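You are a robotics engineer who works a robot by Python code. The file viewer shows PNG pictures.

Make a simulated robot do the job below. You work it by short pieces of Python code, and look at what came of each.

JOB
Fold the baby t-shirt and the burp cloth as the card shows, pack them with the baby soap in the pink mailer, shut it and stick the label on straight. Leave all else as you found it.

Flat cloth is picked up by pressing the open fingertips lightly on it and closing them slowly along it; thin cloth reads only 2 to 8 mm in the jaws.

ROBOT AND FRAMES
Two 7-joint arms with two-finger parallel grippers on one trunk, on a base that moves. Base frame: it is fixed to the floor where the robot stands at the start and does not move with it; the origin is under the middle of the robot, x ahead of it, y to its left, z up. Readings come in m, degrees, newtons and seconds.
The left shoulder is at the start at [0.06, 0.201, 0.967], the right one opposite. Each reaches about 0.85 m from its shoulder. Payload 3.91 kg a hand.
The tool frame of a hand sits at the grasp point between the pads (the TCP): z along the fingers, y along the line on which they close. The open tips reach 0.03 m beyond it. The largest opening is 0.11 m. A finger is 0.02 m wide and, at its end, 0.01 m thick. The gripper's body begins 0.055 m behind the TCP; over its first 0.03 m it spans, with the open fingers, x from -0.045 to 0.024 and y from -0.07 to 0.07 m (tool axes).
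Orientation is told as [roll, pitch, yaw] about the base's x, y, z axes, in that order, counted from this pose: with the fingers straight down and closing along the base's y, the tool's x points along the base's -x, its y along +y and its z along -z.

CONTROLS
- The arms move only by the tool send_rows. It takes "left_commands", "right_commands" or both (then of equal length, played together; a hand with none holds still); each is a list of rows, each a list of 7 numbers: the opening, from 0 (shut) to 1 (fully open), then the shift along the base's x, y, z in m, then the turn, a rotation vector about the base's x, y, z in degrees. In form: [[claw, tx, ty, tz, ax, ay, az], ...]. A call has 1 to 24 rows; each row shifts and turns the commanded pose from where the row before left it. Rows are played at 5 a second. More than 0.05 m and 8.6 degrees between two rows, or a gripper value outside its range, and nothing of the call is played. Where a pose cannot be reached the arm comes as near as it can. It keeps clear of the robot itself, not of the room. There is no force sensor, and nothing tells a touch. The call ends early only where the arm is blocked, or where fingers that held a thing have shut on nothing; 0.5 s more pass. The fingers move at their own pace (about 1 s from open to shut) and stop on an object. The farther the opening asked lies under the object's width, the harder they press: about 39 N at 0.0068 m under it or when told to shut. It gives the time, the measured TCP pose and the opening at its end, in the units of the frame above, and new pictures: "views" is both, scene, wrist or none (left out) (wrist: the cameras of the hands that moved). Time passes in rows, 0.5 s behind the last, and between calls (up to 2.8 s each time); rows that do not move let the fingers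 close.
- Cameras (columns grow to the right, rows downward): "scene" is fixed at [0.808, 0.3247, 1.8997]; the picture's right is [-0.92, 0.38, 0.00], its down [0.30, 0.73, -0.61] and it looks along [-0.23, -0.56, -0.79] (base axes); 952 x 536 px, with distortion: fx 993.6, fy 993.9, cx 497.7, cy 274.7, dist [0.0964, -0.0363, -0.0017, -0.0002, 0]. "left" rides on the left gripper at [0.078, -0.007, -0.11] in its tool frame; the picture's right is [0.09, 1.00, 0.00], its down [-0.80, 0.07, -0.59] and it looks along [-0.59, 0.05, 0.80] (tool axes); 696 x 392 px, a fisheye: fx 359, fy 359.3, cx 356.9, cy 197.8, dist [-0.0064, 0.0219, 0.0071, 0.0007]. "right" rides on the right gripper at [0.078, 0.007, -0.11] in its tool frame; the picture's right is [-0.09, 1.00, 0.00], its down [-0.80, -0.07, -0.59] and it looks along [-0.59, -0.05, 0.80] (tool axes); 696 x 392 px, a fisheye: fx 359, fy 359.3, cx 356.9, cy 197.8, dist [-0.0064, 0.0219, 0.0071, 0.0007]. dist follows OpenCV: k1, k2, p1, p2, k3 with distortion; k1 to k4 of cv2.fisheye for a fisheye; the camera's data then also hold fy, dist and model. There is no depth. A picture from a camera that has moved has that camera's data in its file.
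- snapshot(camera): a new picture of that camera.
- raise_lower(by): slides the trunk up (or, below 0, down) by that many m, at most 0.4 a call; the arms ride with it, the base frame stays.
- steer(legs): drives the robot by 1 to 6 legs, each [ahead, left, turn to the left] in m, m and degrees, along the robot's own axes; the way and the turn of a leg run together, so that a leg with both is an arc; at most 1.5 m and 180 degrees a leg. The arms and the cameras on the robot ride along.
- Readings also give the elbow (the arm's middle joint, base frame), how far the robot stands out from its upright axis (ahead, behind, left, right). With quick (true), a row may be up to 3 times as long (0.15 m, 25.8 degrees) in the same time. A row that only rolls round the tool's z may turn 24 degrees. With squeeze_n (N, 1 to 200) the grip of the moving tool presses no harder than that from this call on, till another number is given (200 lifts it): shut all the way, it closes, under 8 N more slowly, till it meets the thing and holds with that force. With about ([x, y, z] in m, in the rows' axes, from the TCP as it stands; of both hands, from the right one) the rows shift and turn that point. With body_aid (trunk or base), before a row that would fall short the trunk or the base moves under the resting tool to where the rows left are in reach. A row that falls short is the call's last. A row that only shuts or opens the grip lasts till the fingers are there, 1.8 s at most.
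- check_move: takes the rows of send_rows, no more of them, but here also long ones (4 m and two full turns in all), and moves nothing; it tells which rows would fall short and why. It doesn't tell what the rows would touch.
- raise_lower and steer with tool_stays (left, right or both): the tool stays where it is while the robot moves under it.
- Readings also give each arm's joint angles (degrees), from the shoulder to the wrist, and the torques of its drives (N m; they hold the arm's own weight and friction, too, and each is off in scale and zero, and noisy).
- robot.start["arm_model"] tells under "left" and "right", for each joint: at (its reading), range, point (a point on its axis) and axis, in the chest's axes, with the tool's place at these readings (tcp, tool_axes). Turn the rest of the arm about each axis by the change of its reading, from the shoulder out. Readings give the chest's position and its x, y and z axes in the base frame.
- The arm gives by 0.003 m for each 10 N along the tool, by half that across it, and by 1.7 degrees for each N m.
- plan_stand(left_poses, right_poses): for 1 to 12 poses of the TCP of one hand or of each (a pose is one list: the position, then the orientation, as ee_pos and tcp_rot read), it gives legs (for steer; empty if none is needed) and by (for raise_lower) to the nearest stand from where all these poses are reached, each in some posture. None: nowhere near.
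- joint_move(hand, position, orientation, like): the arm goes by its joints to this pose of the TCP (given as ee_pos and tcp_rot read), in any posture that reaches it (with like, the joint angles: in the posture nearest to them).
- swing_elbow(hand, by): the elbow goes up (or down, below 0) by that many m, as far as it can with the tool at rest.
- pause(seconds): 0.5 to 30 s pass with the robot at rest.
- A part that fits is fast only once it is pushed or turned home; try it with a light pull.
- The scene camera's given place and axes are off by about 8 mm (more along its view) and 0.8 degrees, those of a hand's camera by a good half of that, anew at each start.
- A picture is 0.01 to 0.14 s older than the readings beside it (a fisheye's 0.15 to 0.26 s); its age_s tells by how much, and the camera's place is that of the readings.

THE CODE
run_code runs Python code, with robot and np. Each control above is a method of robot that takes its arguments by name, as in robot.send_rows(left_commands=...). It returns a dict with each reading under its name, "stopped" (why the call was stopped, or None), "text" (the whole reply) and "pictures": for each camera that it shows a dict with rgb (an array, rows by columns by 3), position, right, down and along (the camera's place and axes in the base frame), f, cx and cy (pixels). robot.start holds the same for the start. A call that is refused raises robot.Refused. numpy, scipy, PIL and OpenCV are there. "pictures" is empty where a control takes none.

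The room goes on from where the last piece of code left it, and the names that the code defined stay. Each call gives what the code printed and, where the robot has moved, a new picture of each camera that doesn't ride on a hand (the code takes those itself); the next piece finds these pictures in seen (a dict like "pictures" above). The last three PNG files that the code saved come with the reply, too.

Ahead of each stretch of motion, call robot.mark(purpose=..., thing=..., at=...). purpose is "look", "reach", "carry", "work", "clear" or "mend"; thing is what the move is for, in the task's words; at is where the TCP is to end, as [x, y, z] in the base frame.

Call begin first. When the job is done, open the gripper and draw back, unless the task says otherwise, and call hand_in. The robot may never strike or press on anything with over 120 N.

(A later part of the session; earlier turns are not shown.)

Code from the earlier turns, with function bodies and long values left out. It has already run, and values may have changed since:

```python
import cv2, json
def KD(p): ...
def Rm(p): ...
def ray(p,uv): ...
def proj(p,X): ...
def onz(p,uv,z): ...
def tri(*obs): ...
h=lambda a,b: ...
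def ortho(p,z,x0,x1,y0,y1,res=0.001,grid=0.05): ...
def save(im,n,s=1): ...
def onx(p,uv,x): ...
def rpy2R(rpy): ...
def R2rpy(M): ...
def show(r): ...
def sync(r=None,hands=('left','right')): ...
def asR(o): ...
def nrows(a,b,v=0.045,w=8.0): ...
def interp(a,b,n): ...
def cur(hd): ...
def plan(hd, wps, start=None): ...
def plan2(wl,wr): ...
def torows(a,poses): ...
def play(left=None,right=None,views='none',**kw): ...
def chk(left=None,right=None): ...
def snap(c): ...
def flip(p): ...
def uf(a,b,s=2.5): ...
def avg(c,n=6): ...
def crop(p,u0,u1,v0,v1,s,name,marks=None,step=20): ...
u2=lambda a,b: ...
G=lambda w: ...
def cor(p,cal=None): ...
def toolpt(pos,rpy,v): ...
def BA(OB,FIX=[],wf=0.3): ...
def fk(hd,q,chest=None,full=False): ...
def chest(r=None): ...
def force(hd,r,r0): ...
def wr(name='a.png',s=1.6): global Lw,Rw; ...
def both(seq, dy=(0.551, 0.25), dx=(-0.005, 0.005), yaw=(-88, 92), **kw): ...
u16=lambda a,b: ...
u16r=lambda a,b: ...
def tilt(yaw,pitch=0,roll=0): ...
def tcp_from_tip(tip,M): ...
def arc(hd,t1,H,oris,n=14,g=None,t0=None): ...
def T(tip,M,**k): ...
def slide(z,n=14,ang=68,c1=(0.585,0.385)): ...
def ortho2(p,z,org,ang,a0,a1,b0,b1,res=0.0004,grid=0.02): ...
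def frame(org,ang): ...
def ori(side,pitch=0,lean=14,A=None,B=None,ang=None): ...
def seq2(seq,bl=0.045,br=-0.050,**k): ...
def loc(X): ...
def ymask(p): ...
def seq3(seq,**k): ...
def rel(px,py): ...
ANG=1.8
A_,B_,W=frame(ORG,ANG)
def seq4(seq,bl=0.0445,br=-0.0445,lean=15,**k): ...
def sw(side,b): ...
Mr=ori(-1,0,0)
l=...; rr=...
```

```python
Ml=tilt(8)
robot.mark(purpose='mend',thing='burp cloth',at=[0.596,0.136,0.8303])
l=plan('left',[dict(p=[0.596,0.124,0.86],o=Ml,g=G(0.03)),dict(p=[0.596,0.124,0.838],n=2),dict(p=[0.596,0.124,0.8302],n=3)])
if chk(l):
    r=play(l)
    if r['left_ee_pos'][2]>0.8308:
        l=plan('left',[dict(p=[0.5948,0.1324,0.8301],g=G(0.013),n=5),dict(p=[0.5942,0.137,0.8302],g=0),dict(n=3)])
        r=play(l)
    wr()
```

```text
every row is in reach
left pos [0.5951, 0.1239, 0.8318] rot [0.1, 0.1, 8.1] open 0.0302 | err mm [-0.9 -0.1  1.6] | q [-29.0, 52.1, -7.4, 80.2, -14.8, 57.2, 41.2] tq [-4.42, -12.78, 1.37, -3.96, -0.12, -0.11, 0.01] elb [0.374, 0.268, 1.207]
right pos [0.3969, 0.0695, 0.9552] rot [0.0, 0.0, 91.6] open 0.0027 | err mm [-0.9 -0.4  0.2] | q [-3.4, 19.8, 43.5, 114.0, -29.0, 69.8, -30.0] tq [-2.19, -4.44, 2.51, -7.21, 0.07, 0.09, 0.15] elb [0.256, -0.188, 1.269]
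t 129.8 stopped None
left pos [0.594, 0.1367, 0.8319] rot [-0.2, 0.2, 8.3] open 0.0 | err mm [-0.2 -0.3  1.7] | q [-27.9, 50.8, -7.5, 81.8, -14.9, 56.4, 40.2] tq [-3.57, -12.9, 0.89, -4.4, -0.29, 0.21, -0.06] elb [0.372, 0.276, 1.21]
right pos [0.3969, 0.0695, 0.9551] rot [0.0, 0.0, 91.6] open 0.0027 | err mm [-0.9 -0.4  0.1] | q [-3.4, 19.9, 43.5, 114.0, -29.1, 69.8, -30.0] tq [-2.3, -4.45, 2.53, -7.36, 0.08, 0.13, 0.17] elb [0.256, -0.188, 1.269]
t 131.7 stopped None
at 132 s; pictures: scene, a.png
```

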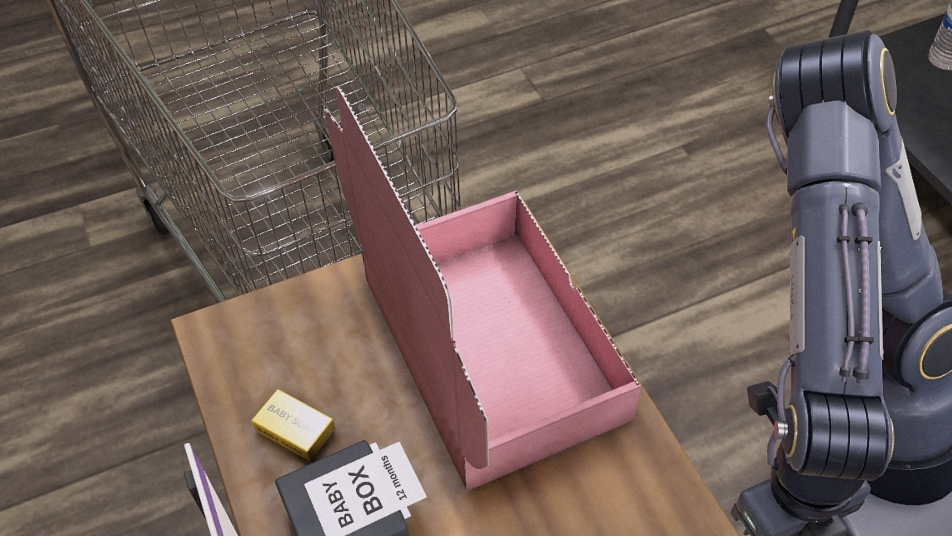

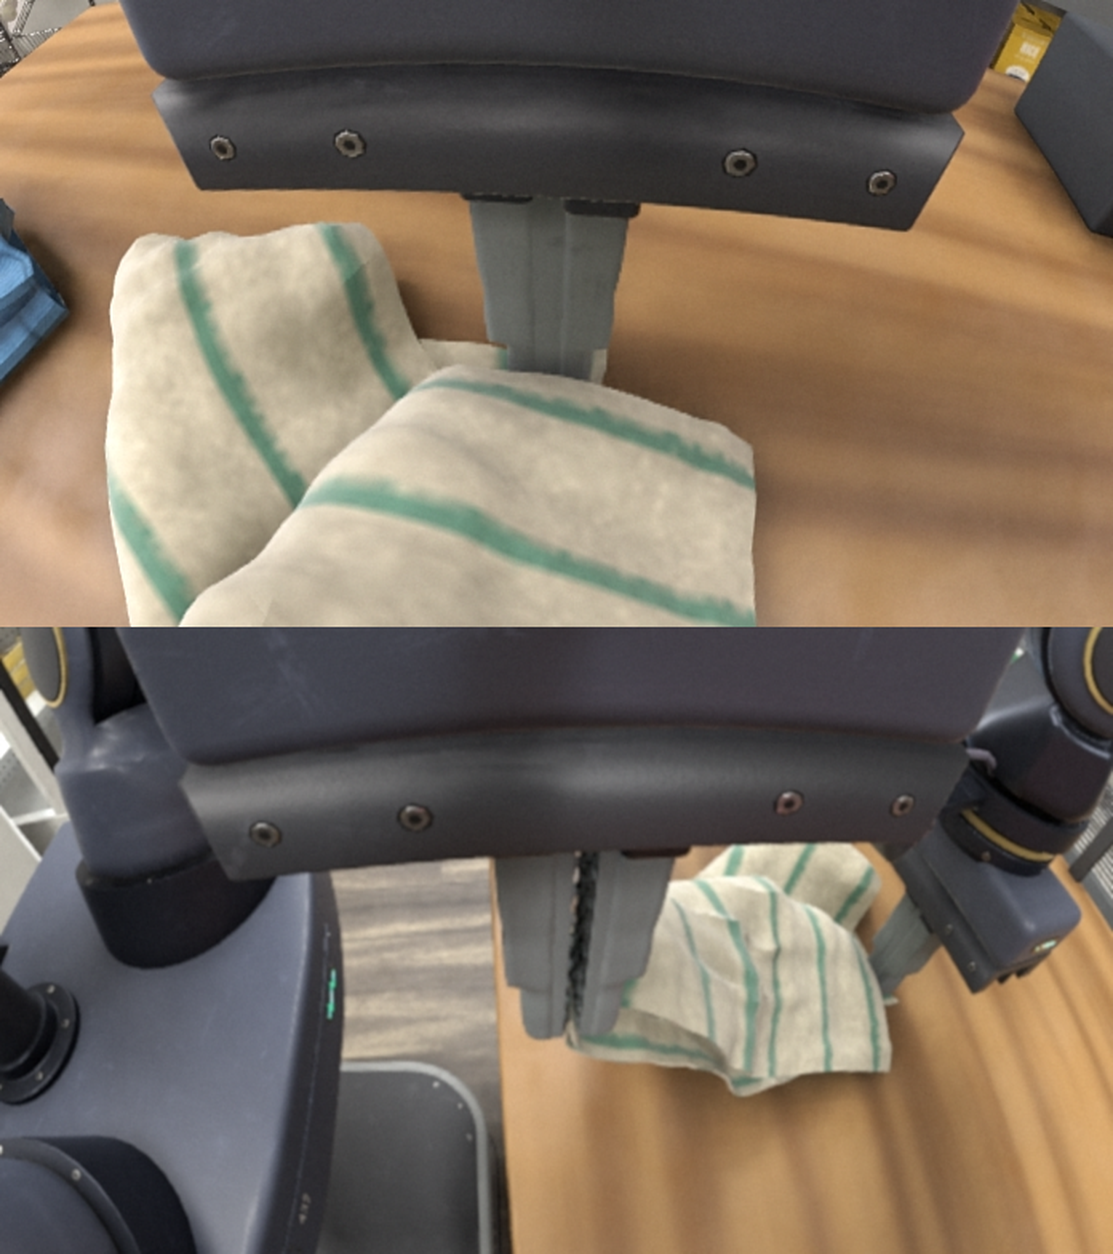

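```python
save(flip(Lw)[170:270,280:420],'b.png',7)
l=plan('left',[dict(p=[0.603,0.135,0.865],n=3)])
r=play(l); wr()
```

```text
left pos [0.6025, 0.1353, 0.8654] rot [-0.1, 0.2, 8.2] open 0.0 | err mm [-0.5  0.3  0.4] | q [-28.5, 49.1, -7.2, 77.9, -14.4, 62.2, 39.4] tq [-5.31, -15.3, 1.86, -5.67, -0.01, 0.14, -0.07] elb [0.365, 0.279, 1.217]
right pos [0.3968, 0.0688, 0.9554] rot [0.0, 0.0, 91.6] open 0.0027 | err mm [-1.  -1.1  0.4] | q [-3.2, 19.6, 43.5, 114.0, -28.9, 69.8, -30.2] tq [-2.22, -4.43, 2.46, -7.37, 0.06, 0.13, 0.17] elb [0.255, -0.188, 1.269]
t 132.7 stopped None
at 133 s; pictures: scene, b.png, a.png
```

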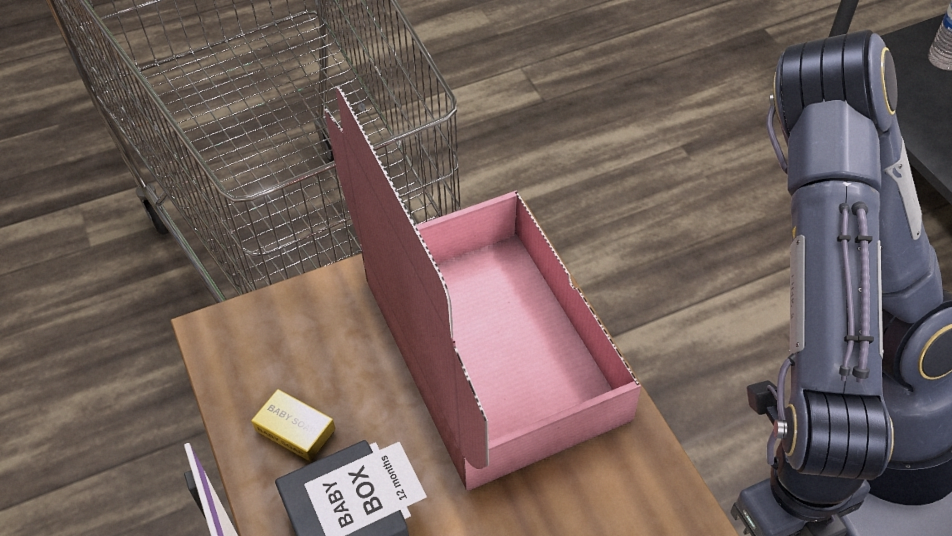

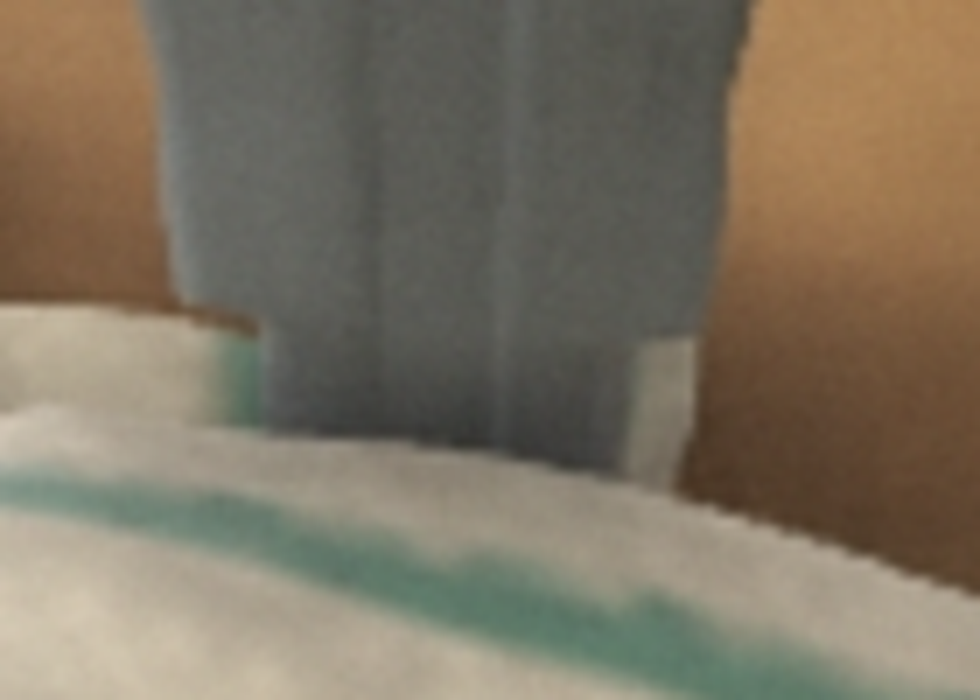

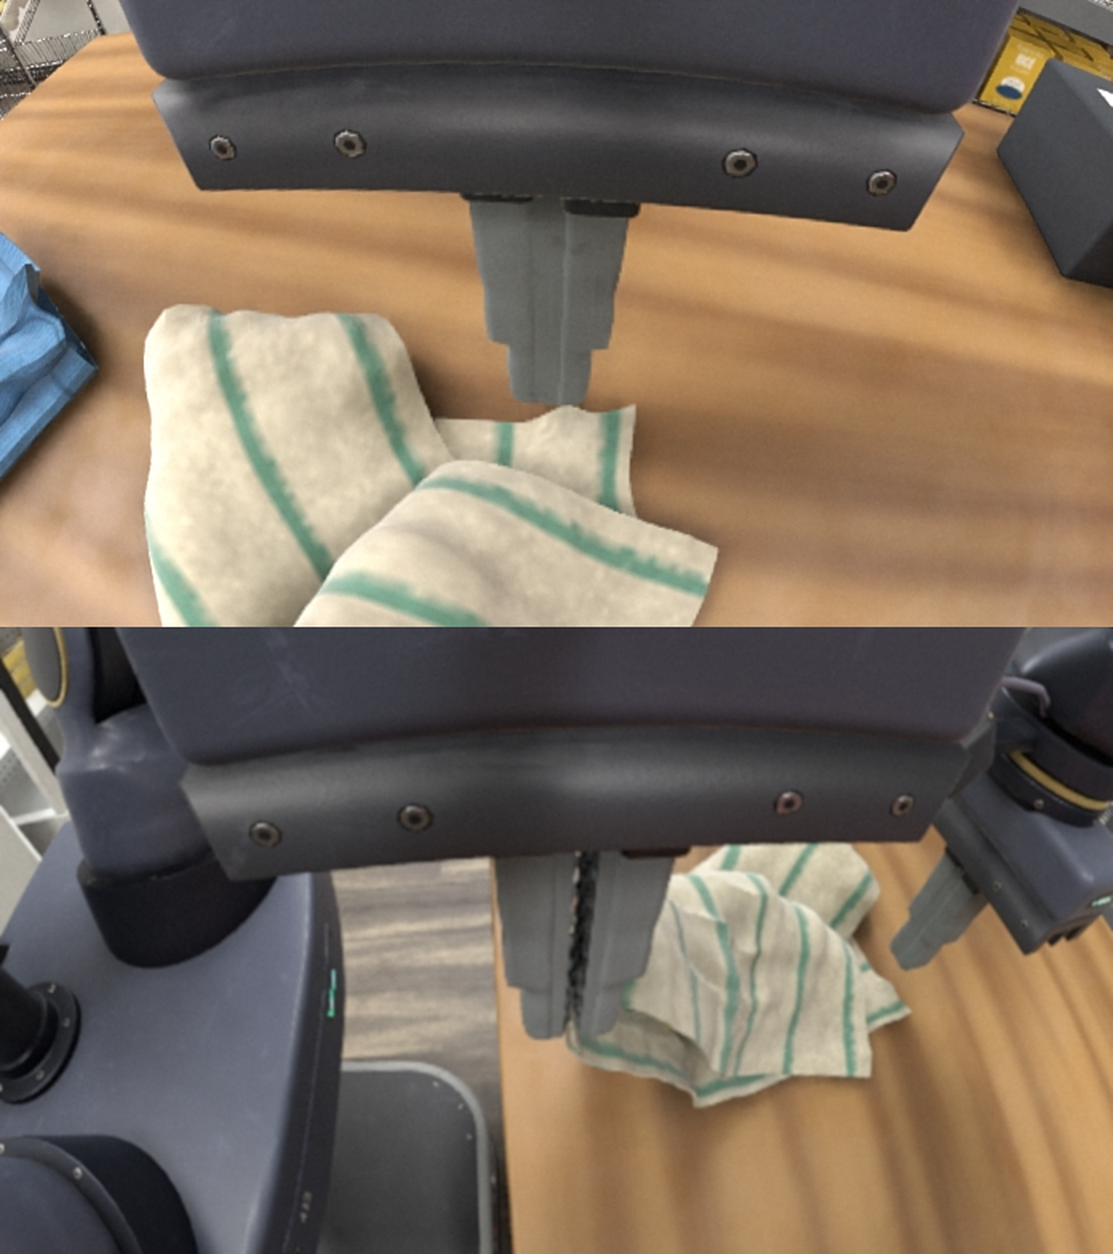

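```python
print('C2',tri((cor(Lw),u16(636,404)),(cor(Rw),u16r(910,1014))))
save(np.hstack([ortho(cor(Lw),0.803,0.54,0.66,0.06,0.22,0.00025,0.02),ortho(cor(Rw),0.803,0.54,0.66,0.06,0.22,0.00025,0.02)]),'b.png')
```

```text
C2 (array([0.6148, 0.1107, 0.8013]), [0.0029, 0.0029])
at 133 s; pictures: b.png
```

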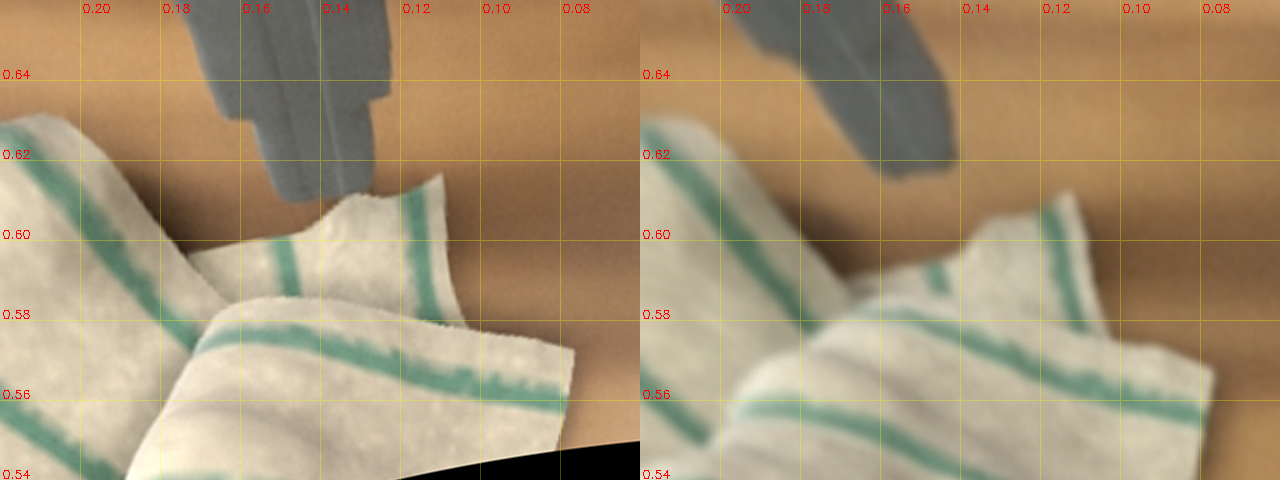

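```python
robot.mark(purpose='mend',thing='burp cloth',at=[0.597,0.133,0.8301])
l=plan('left',[dict(p=[0.599,0.133,0.853],o=tilt(10),g=G(0.04),n=4),dict(p=[0.598,0.133,0.838],n=2),dict(p=[0.598,0.133,0.8301],n=3),dict(p=[0.598,0.133,0.8300],g=G(0.013),n=5),dict(p=[0.598,0.133,0.8302],g=0),dict(n=2)])
r=play(l); wr()
```

```text
left pos [0.5977, 0.1336, 0.8321] rot [0.1, -0.2, 10.1] open 0.0032 | err mm [-0.3  0.6  1.9] | q [-28.6, 51.5, -8.2, 80.7, -14.6, 56.7, 42.0] tq [-4.89, -13.06, 1.87, -4.04, 0.13, 0.02, -0.02] elb [0.373, 0.271, 1.209]
right pos [0.3968, 0.0688, 0.9554] rot [0.0, 0.0, 91.6] open 0.0027 | err mm [-1.  -1.1  0.4] | q [-3.2, 19.7, 43.5, 114.0, -29.0, 69.8, -30.2] tq [-2.38, -4.63, 2.63, -7.34, 0.08, 0.12, 0.15] elb [0.255, -0.188, 1.269]
t 142.2 stopped None
at 142 s; pictures: scene, a.png
```

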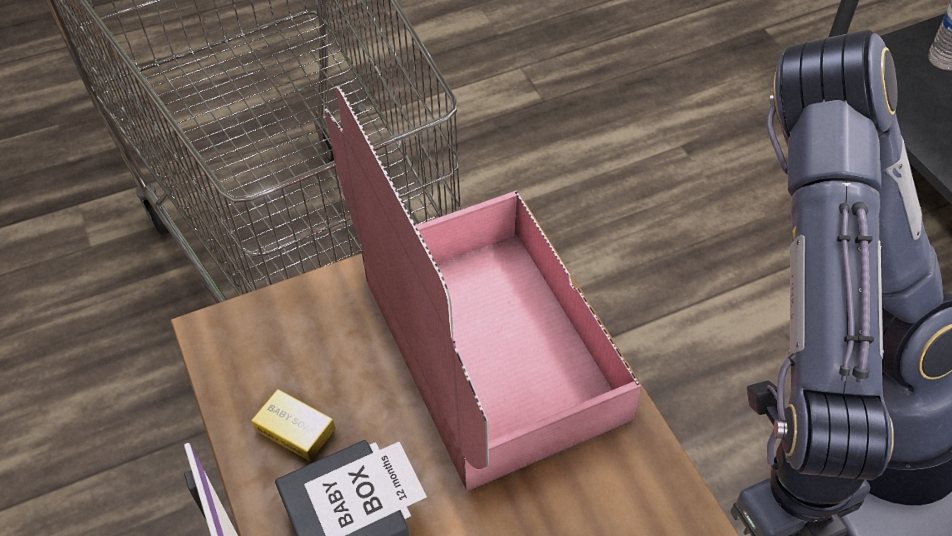

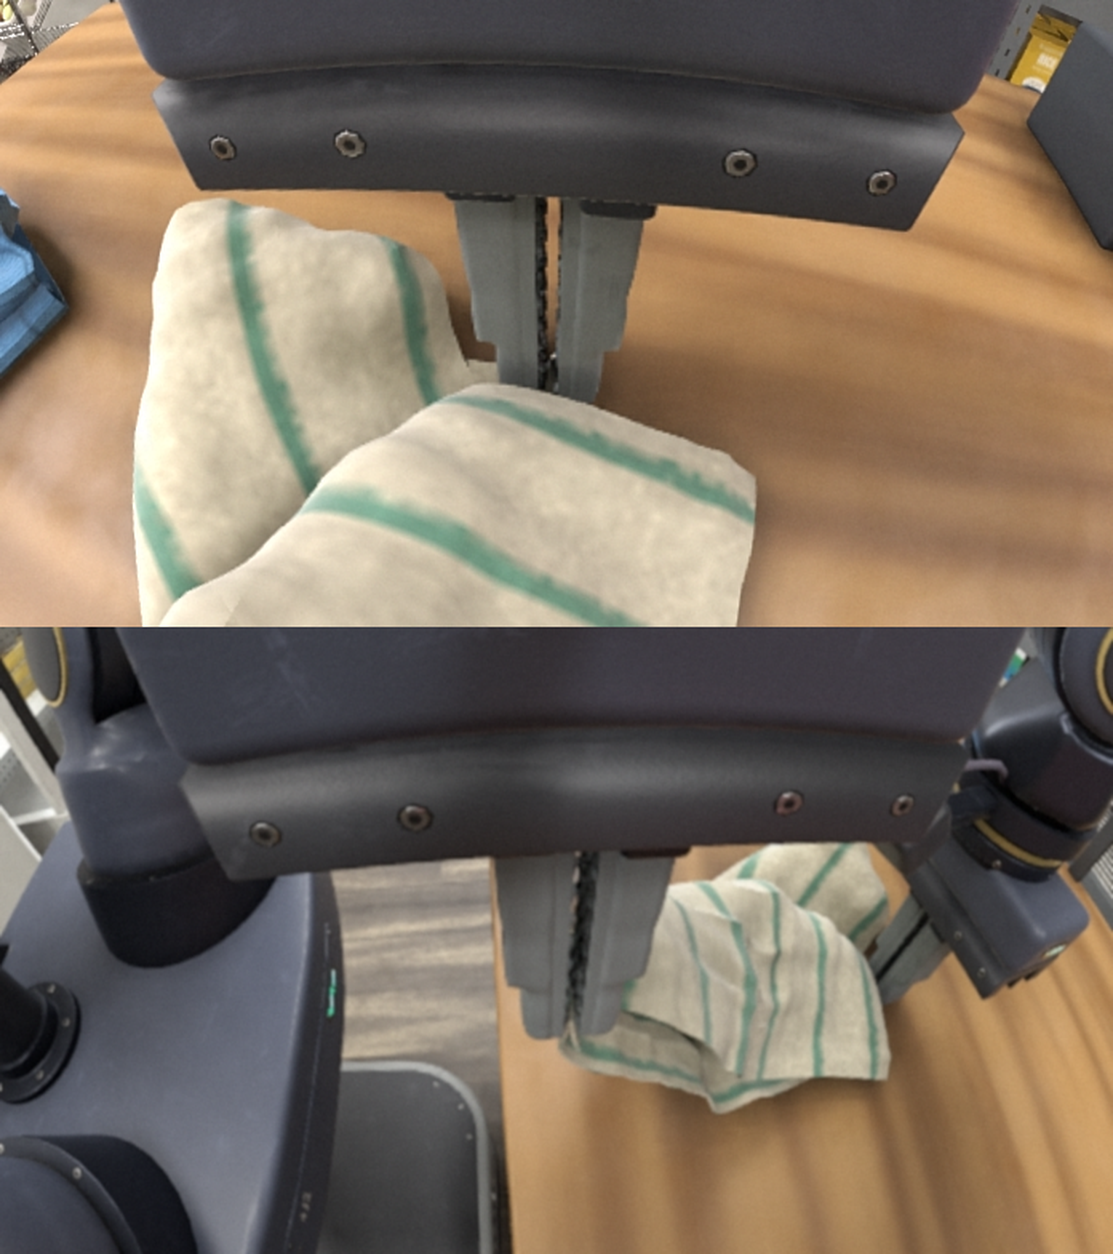

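```python
robot.mark(purpose='mend',thing='burp cloth',at=[0.652,0.02,1.09])
l,rr=plan2([T([0.607,0.115,0.825],tilt(8),v=0.015),T([0.625,0.07,0.865],tilt(5,-4),v=0.02),T([0.652,0.025,0.94],tilt(2,-12),v=0.022),T([0.668,0.022,1.06],tilt(2,-24),v=0.025)],
           [T([0.398,0.06,0.927],tilt(92)),T([0.40,0.04,0.94],tilt(92)),T([0.405,0.015,0.98],tilt(92)),T([0.411,0.012,1.08],tilt(92))])
if chk(l,rr):
    r=play(l,rr); wr()
```

```text
every row is in reach
left pos [0.6557, 0.0217, 1.0878] rot [-0.8, -23.6, 2.3] open 0.0032 | err mm [-0.1 -0.3  0.4] | q [-45.3, 52.0, -9.8, 42.0, -22.6, 80.2, 40.2] tq [-4.62, -15.9, 0.82, -6.62, -0.35, -0.29, -0.04] elb [0.328, 0.212, 1.228]
right pos [0.4104, 0.0123, 1.1105] rot [0.1, -0.1, 92.1] open 0.0027 | err mm [-0.6  0.3  0.5] | q [1.8, 7.3, 44.8, 92.4, -19.7, 96.3, -48.4] tq [-1.94, -3.44, 2.18, -8.65, 0.04, 0.18, 0.18] elb [0.184, -0.201, 1.282]
t 146.7 stopped None
at 147 s; pictures: scene, a.png
```

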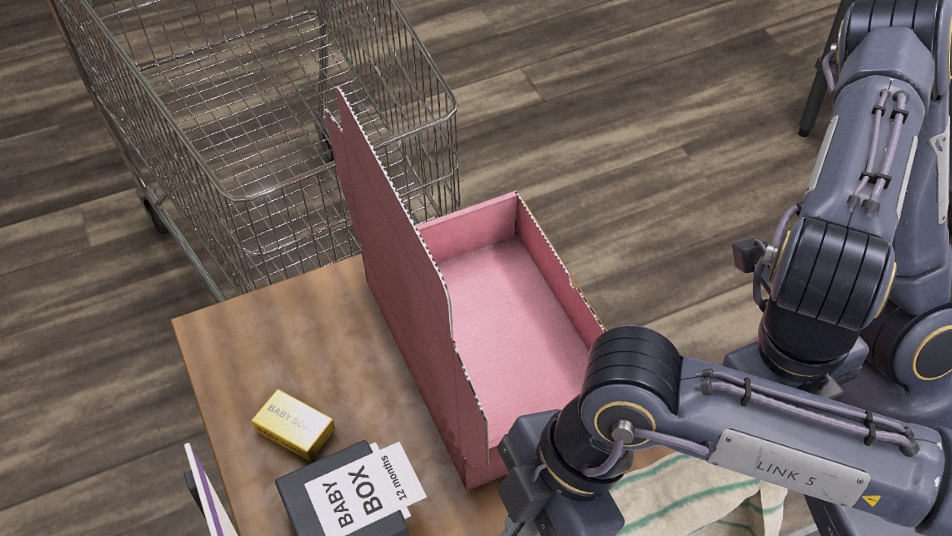

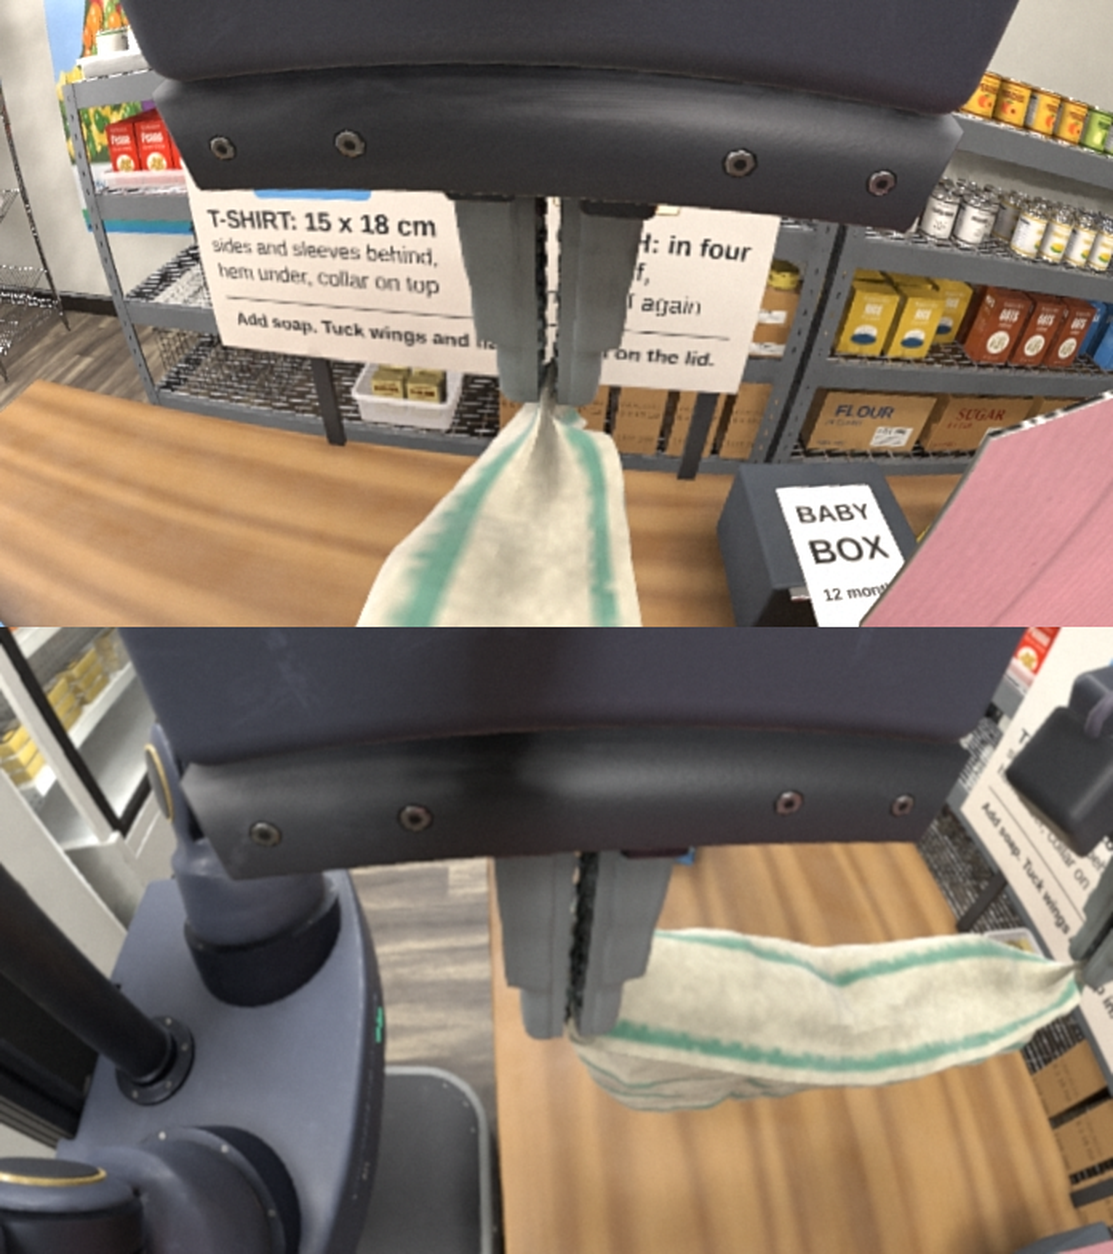

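```python
Sw=avg('scene',4); Sw['cam']='scene'
pts=[[0.411,0.012,1.08],[0.411,0.012,0.95],[0.411,0.012,0.83],[0.54,0.017,1.07],[0.54,0.017,0.95],[0.54,0.017,0.83],[0.668,0.022,1.06]]
print(proj(cor(Sw),pts))
crop(Sw,560,860,400,536,4,'a.png',marks=proj(cor(Sw),pts))
Rw=avg('right',4);Rw['cam']='right'
uv=proj(cor(Rw),pts); im=flip(Rw).copy()
im=cv2.resize(im[150:350,320:696],None,fx=3.5,fy=3.5,interpolation=cv2.INTER_CUBIC)
for u in uv: cv2.circle(im,(int((695-u[0]-320+.5)*3.5),int((391-u[1]-150+.5)*3.5)),4,(255,0,0),-1)
save(im,'b.png')
```

```text
[[764.3017 429.2393]
 [737.2304 490.8073]
 [716.7995 537.6554]
 [639.711  488.6056]
 [626.0614 541.7116]
 [614.8306 585.6733]
 [509.7584 551.5715]]
at 150 s; pictures: a.png, b.png
```

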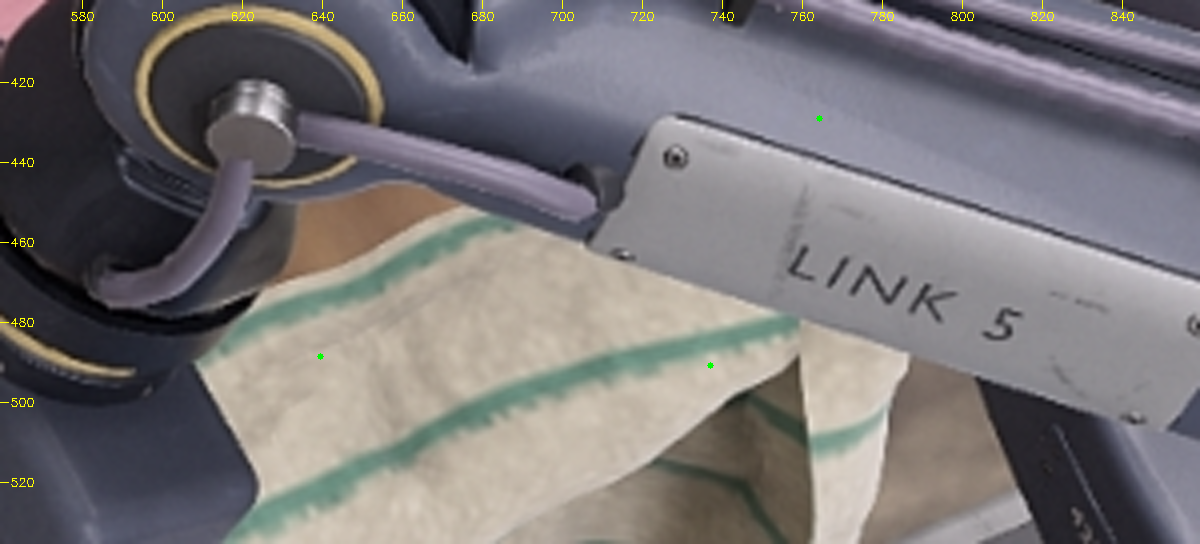

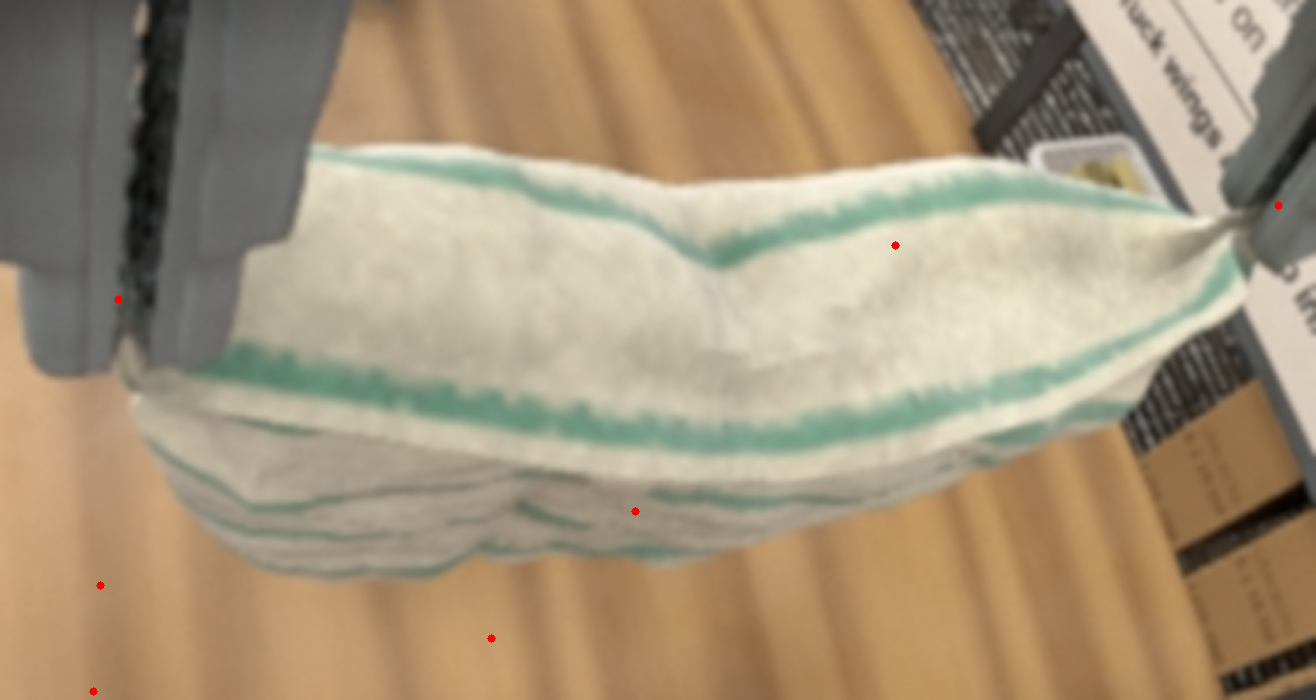

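```python
robot.mark(purpose='mend',thing='burp cloth',at=[0.672,0.005,0.85])
seq=[(0.12,1.075,-22,-12),(0.225,1.065,-18,-22),(0.22,1.04,-16,-22),(0.175,1.018,-14,-18),(0.12,0.978,-11,-13),(0.07,0.927,-8,-8),(0.03,0.872,-4,-4),(0.003,0.822,0,0)]
wl=[];wr_=[]
for i,(y,z,pt,ro) in enumerate(seq):
    f=i/(len(seq)-1); v=0.035 if i<2 else 0.02
    wl.append(T([0.674,y,z],tilt(2,pt,ro),v=v)); wr_.append(T([0.409,y-0.012-0.028*f,z+0.02*(1-f)],tilt(92,-12*min(1,2*f+.2),ro),v=v))
l,rr=plan2(wl,wr_)
if chk(l,rr):
    r=play(l,rr); wr()
```

```text
every row is in reach
left pos [0.673, 0.0032, 0.852] rot [-0.2, 0.0, 2.1] open 0.003 | err mm [-1.   0.2  0. ] | q [-31.0, 76.0, 2.1, 33.4, -19.0, 81.8, 38.4] tq [-6.12, -20.38, 1.53, -5.88, -0.07, 0.09, -0.03] elb [0.422, 0.187, 1.102]
right pos [0.4024, -0.0368, 0.8524] rot [-12.2, 0.6, 92.0] open 0.0027 | err mm [-0.4  0.2  1.1] | q [-18.3, 11.5, 1.2, 137.3, -44.7, 34.2, -36.5] tq [-1.89, -2.51, 1.4, -5.82, 0.04, 0.04, 0.19] elb [0.205, -0.179, 1.285]
t 158.5 stopped None
at 159 s; pictures: scene, a.png
```

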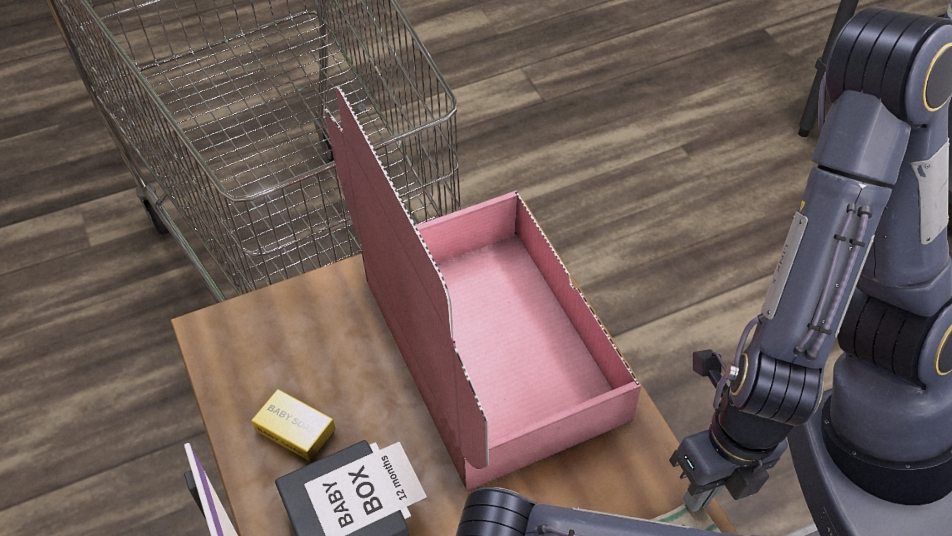

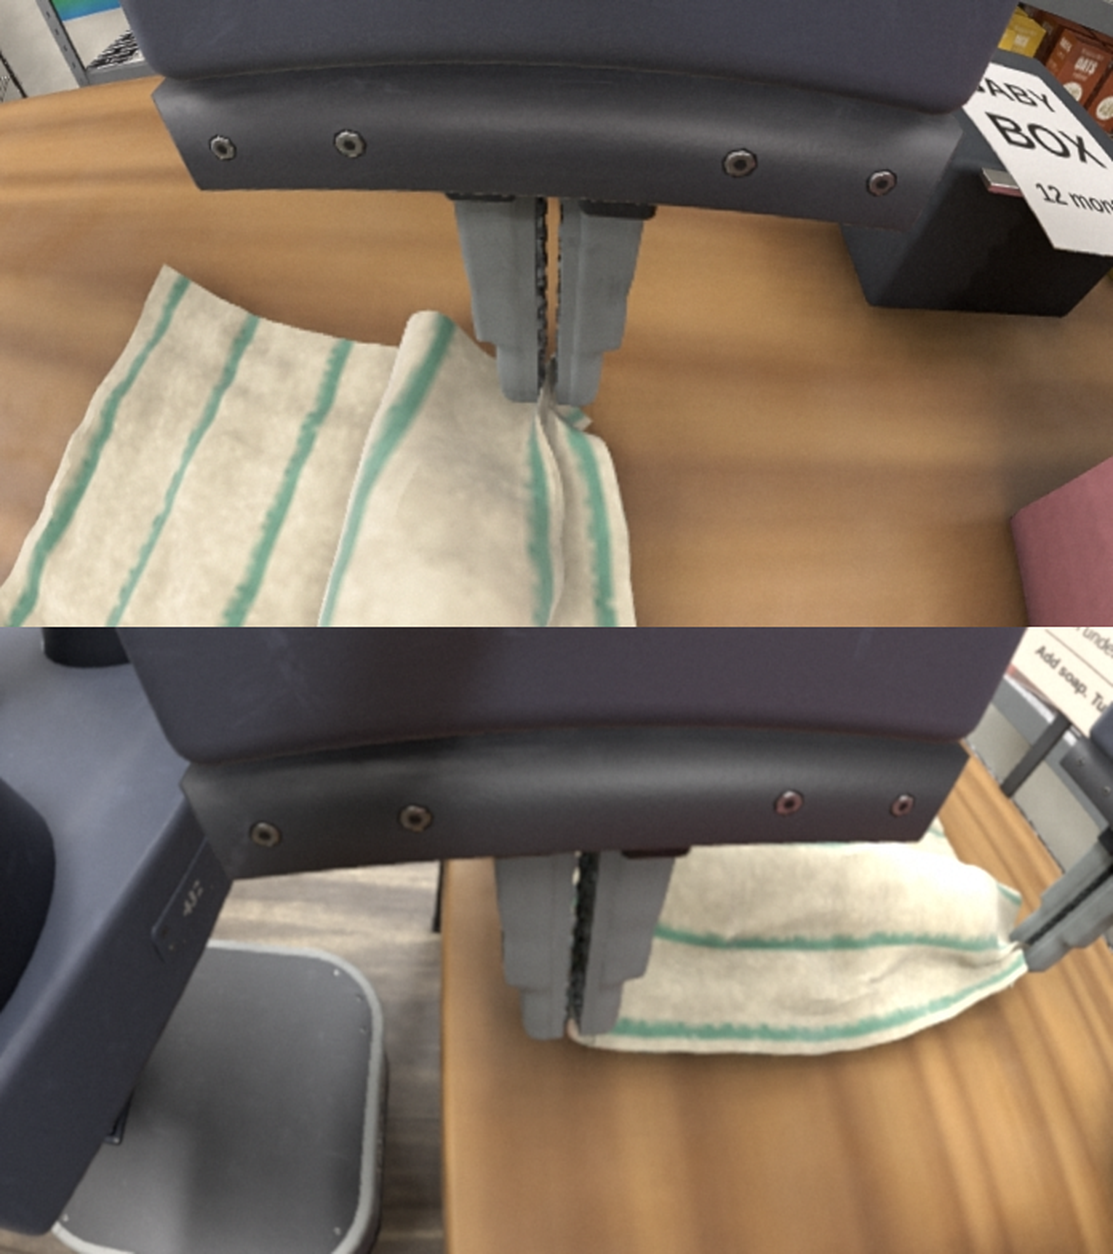

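```python
save(np.hstack([ortho(cor(Lw),0.803,0.36,0.76,-0.08,0.26,0.0005,0.02),ortho(cor(Rw),0.803,0.36,0.76,-0.08,0.26,0.0005,0.02)]),'b.png')
save(flip(Lw)[150:392,0:420],'a.png',3.3)
```

```text
at 159 s; pictures: b.png, a.png
```

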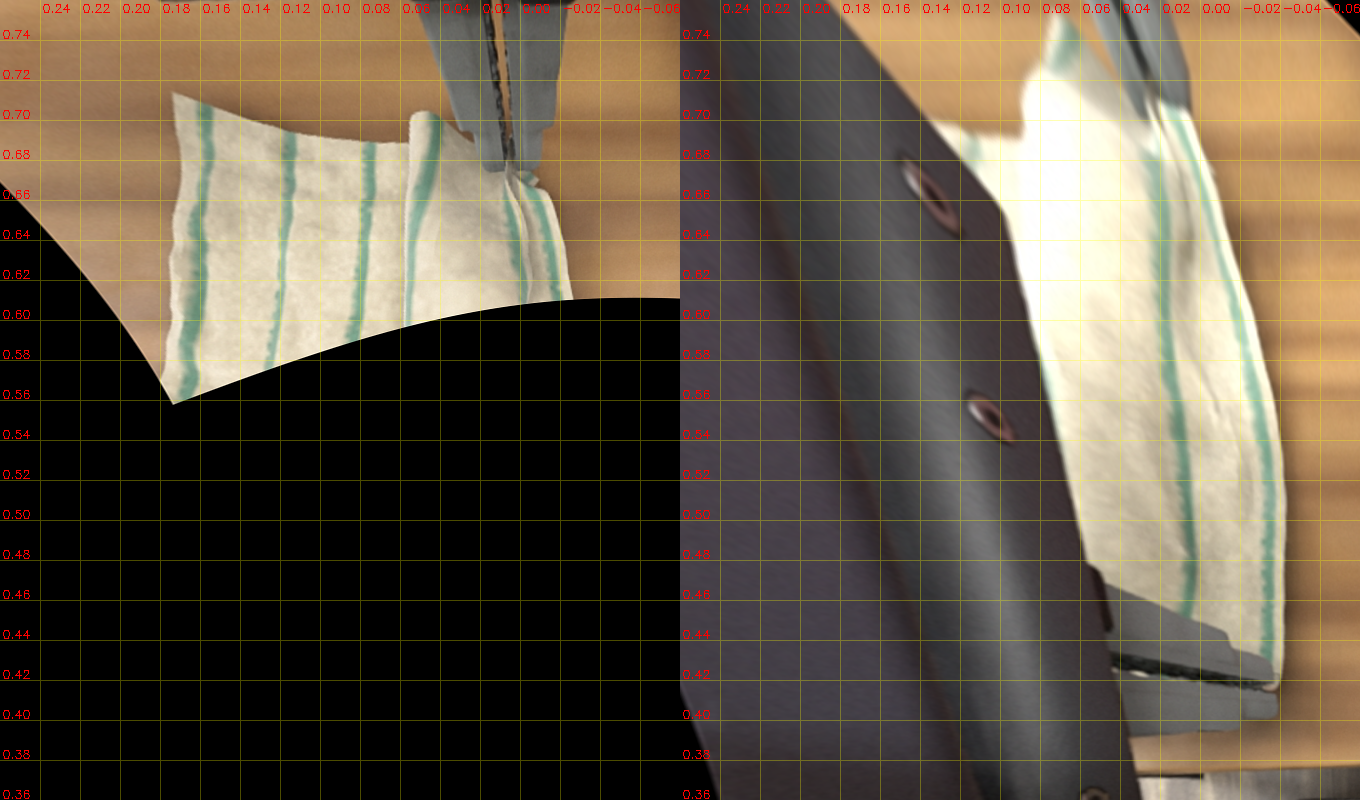

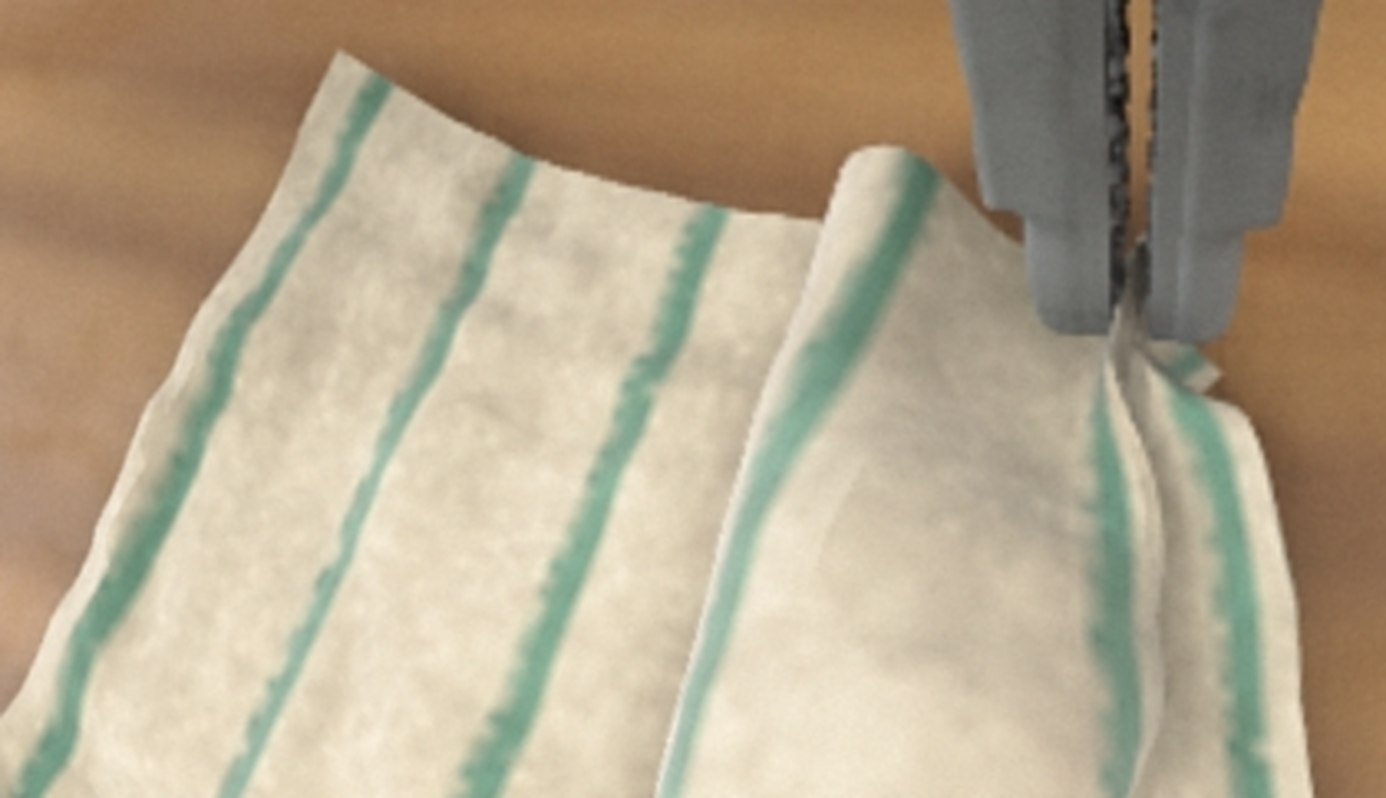

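```python
robot.mark(purpose='work',thing='burp cloth',at=[0.674,0.05,0.915])
l,rr=plan2([T([0.674,0.012,0.855],tilt(2),v=0.015),T([0.674,0.045,0.886],tilt(2,0,-10),v=0.012)],
           [T([0.408,-0.015,0.87],tilt(118,-6),v=0.015),T([0.406,0.042,0.915],tilt(158,0,-6),v=0.015)])
if chk(l,rr):
    r=play(l,rr); wr()
    save(np.hstack([ortho(cor(Lw),0.803,0.34,0.76,-0.04,0.26,0.0005,0.02),ortho(cor(Rw),0.803,0.34,0.76,-0.04,0.26,0.0005,0.02)]),'b.png')
```

```text
every row is in reach
left pos [0.6736, 0.0512, 0.9159] rot [-9.7, 0.6, 2.0] open 0.003 | err mm [-0.4  1.   0.4] | q [-24.8, 62.2, 5.8, 45.6, -14.5, 77.8, 33.5] tq [-6.3, -17.99, 2.1, -6.46, -0.05, -0.11, 0.0] elb [0.412, 0.254, 1.158]
right pos [0.4066, 0.0459, 0.9465] rot [5.6, 2.4, 158.3] open 0.0027 | err mm [0.6 0.8 1.7] | q [-21.6, 17.6, 19.5, 113.8, -27.1, 70.0, -103.0] tq [-1.93, -4.51, 1.86, -6.43, 0.19, 0.31, 0.2] elb [0.236, -0.16, 1.282]
t 161.0 stopped None
at 161 s; pictures: scene, a.png, b.png
```

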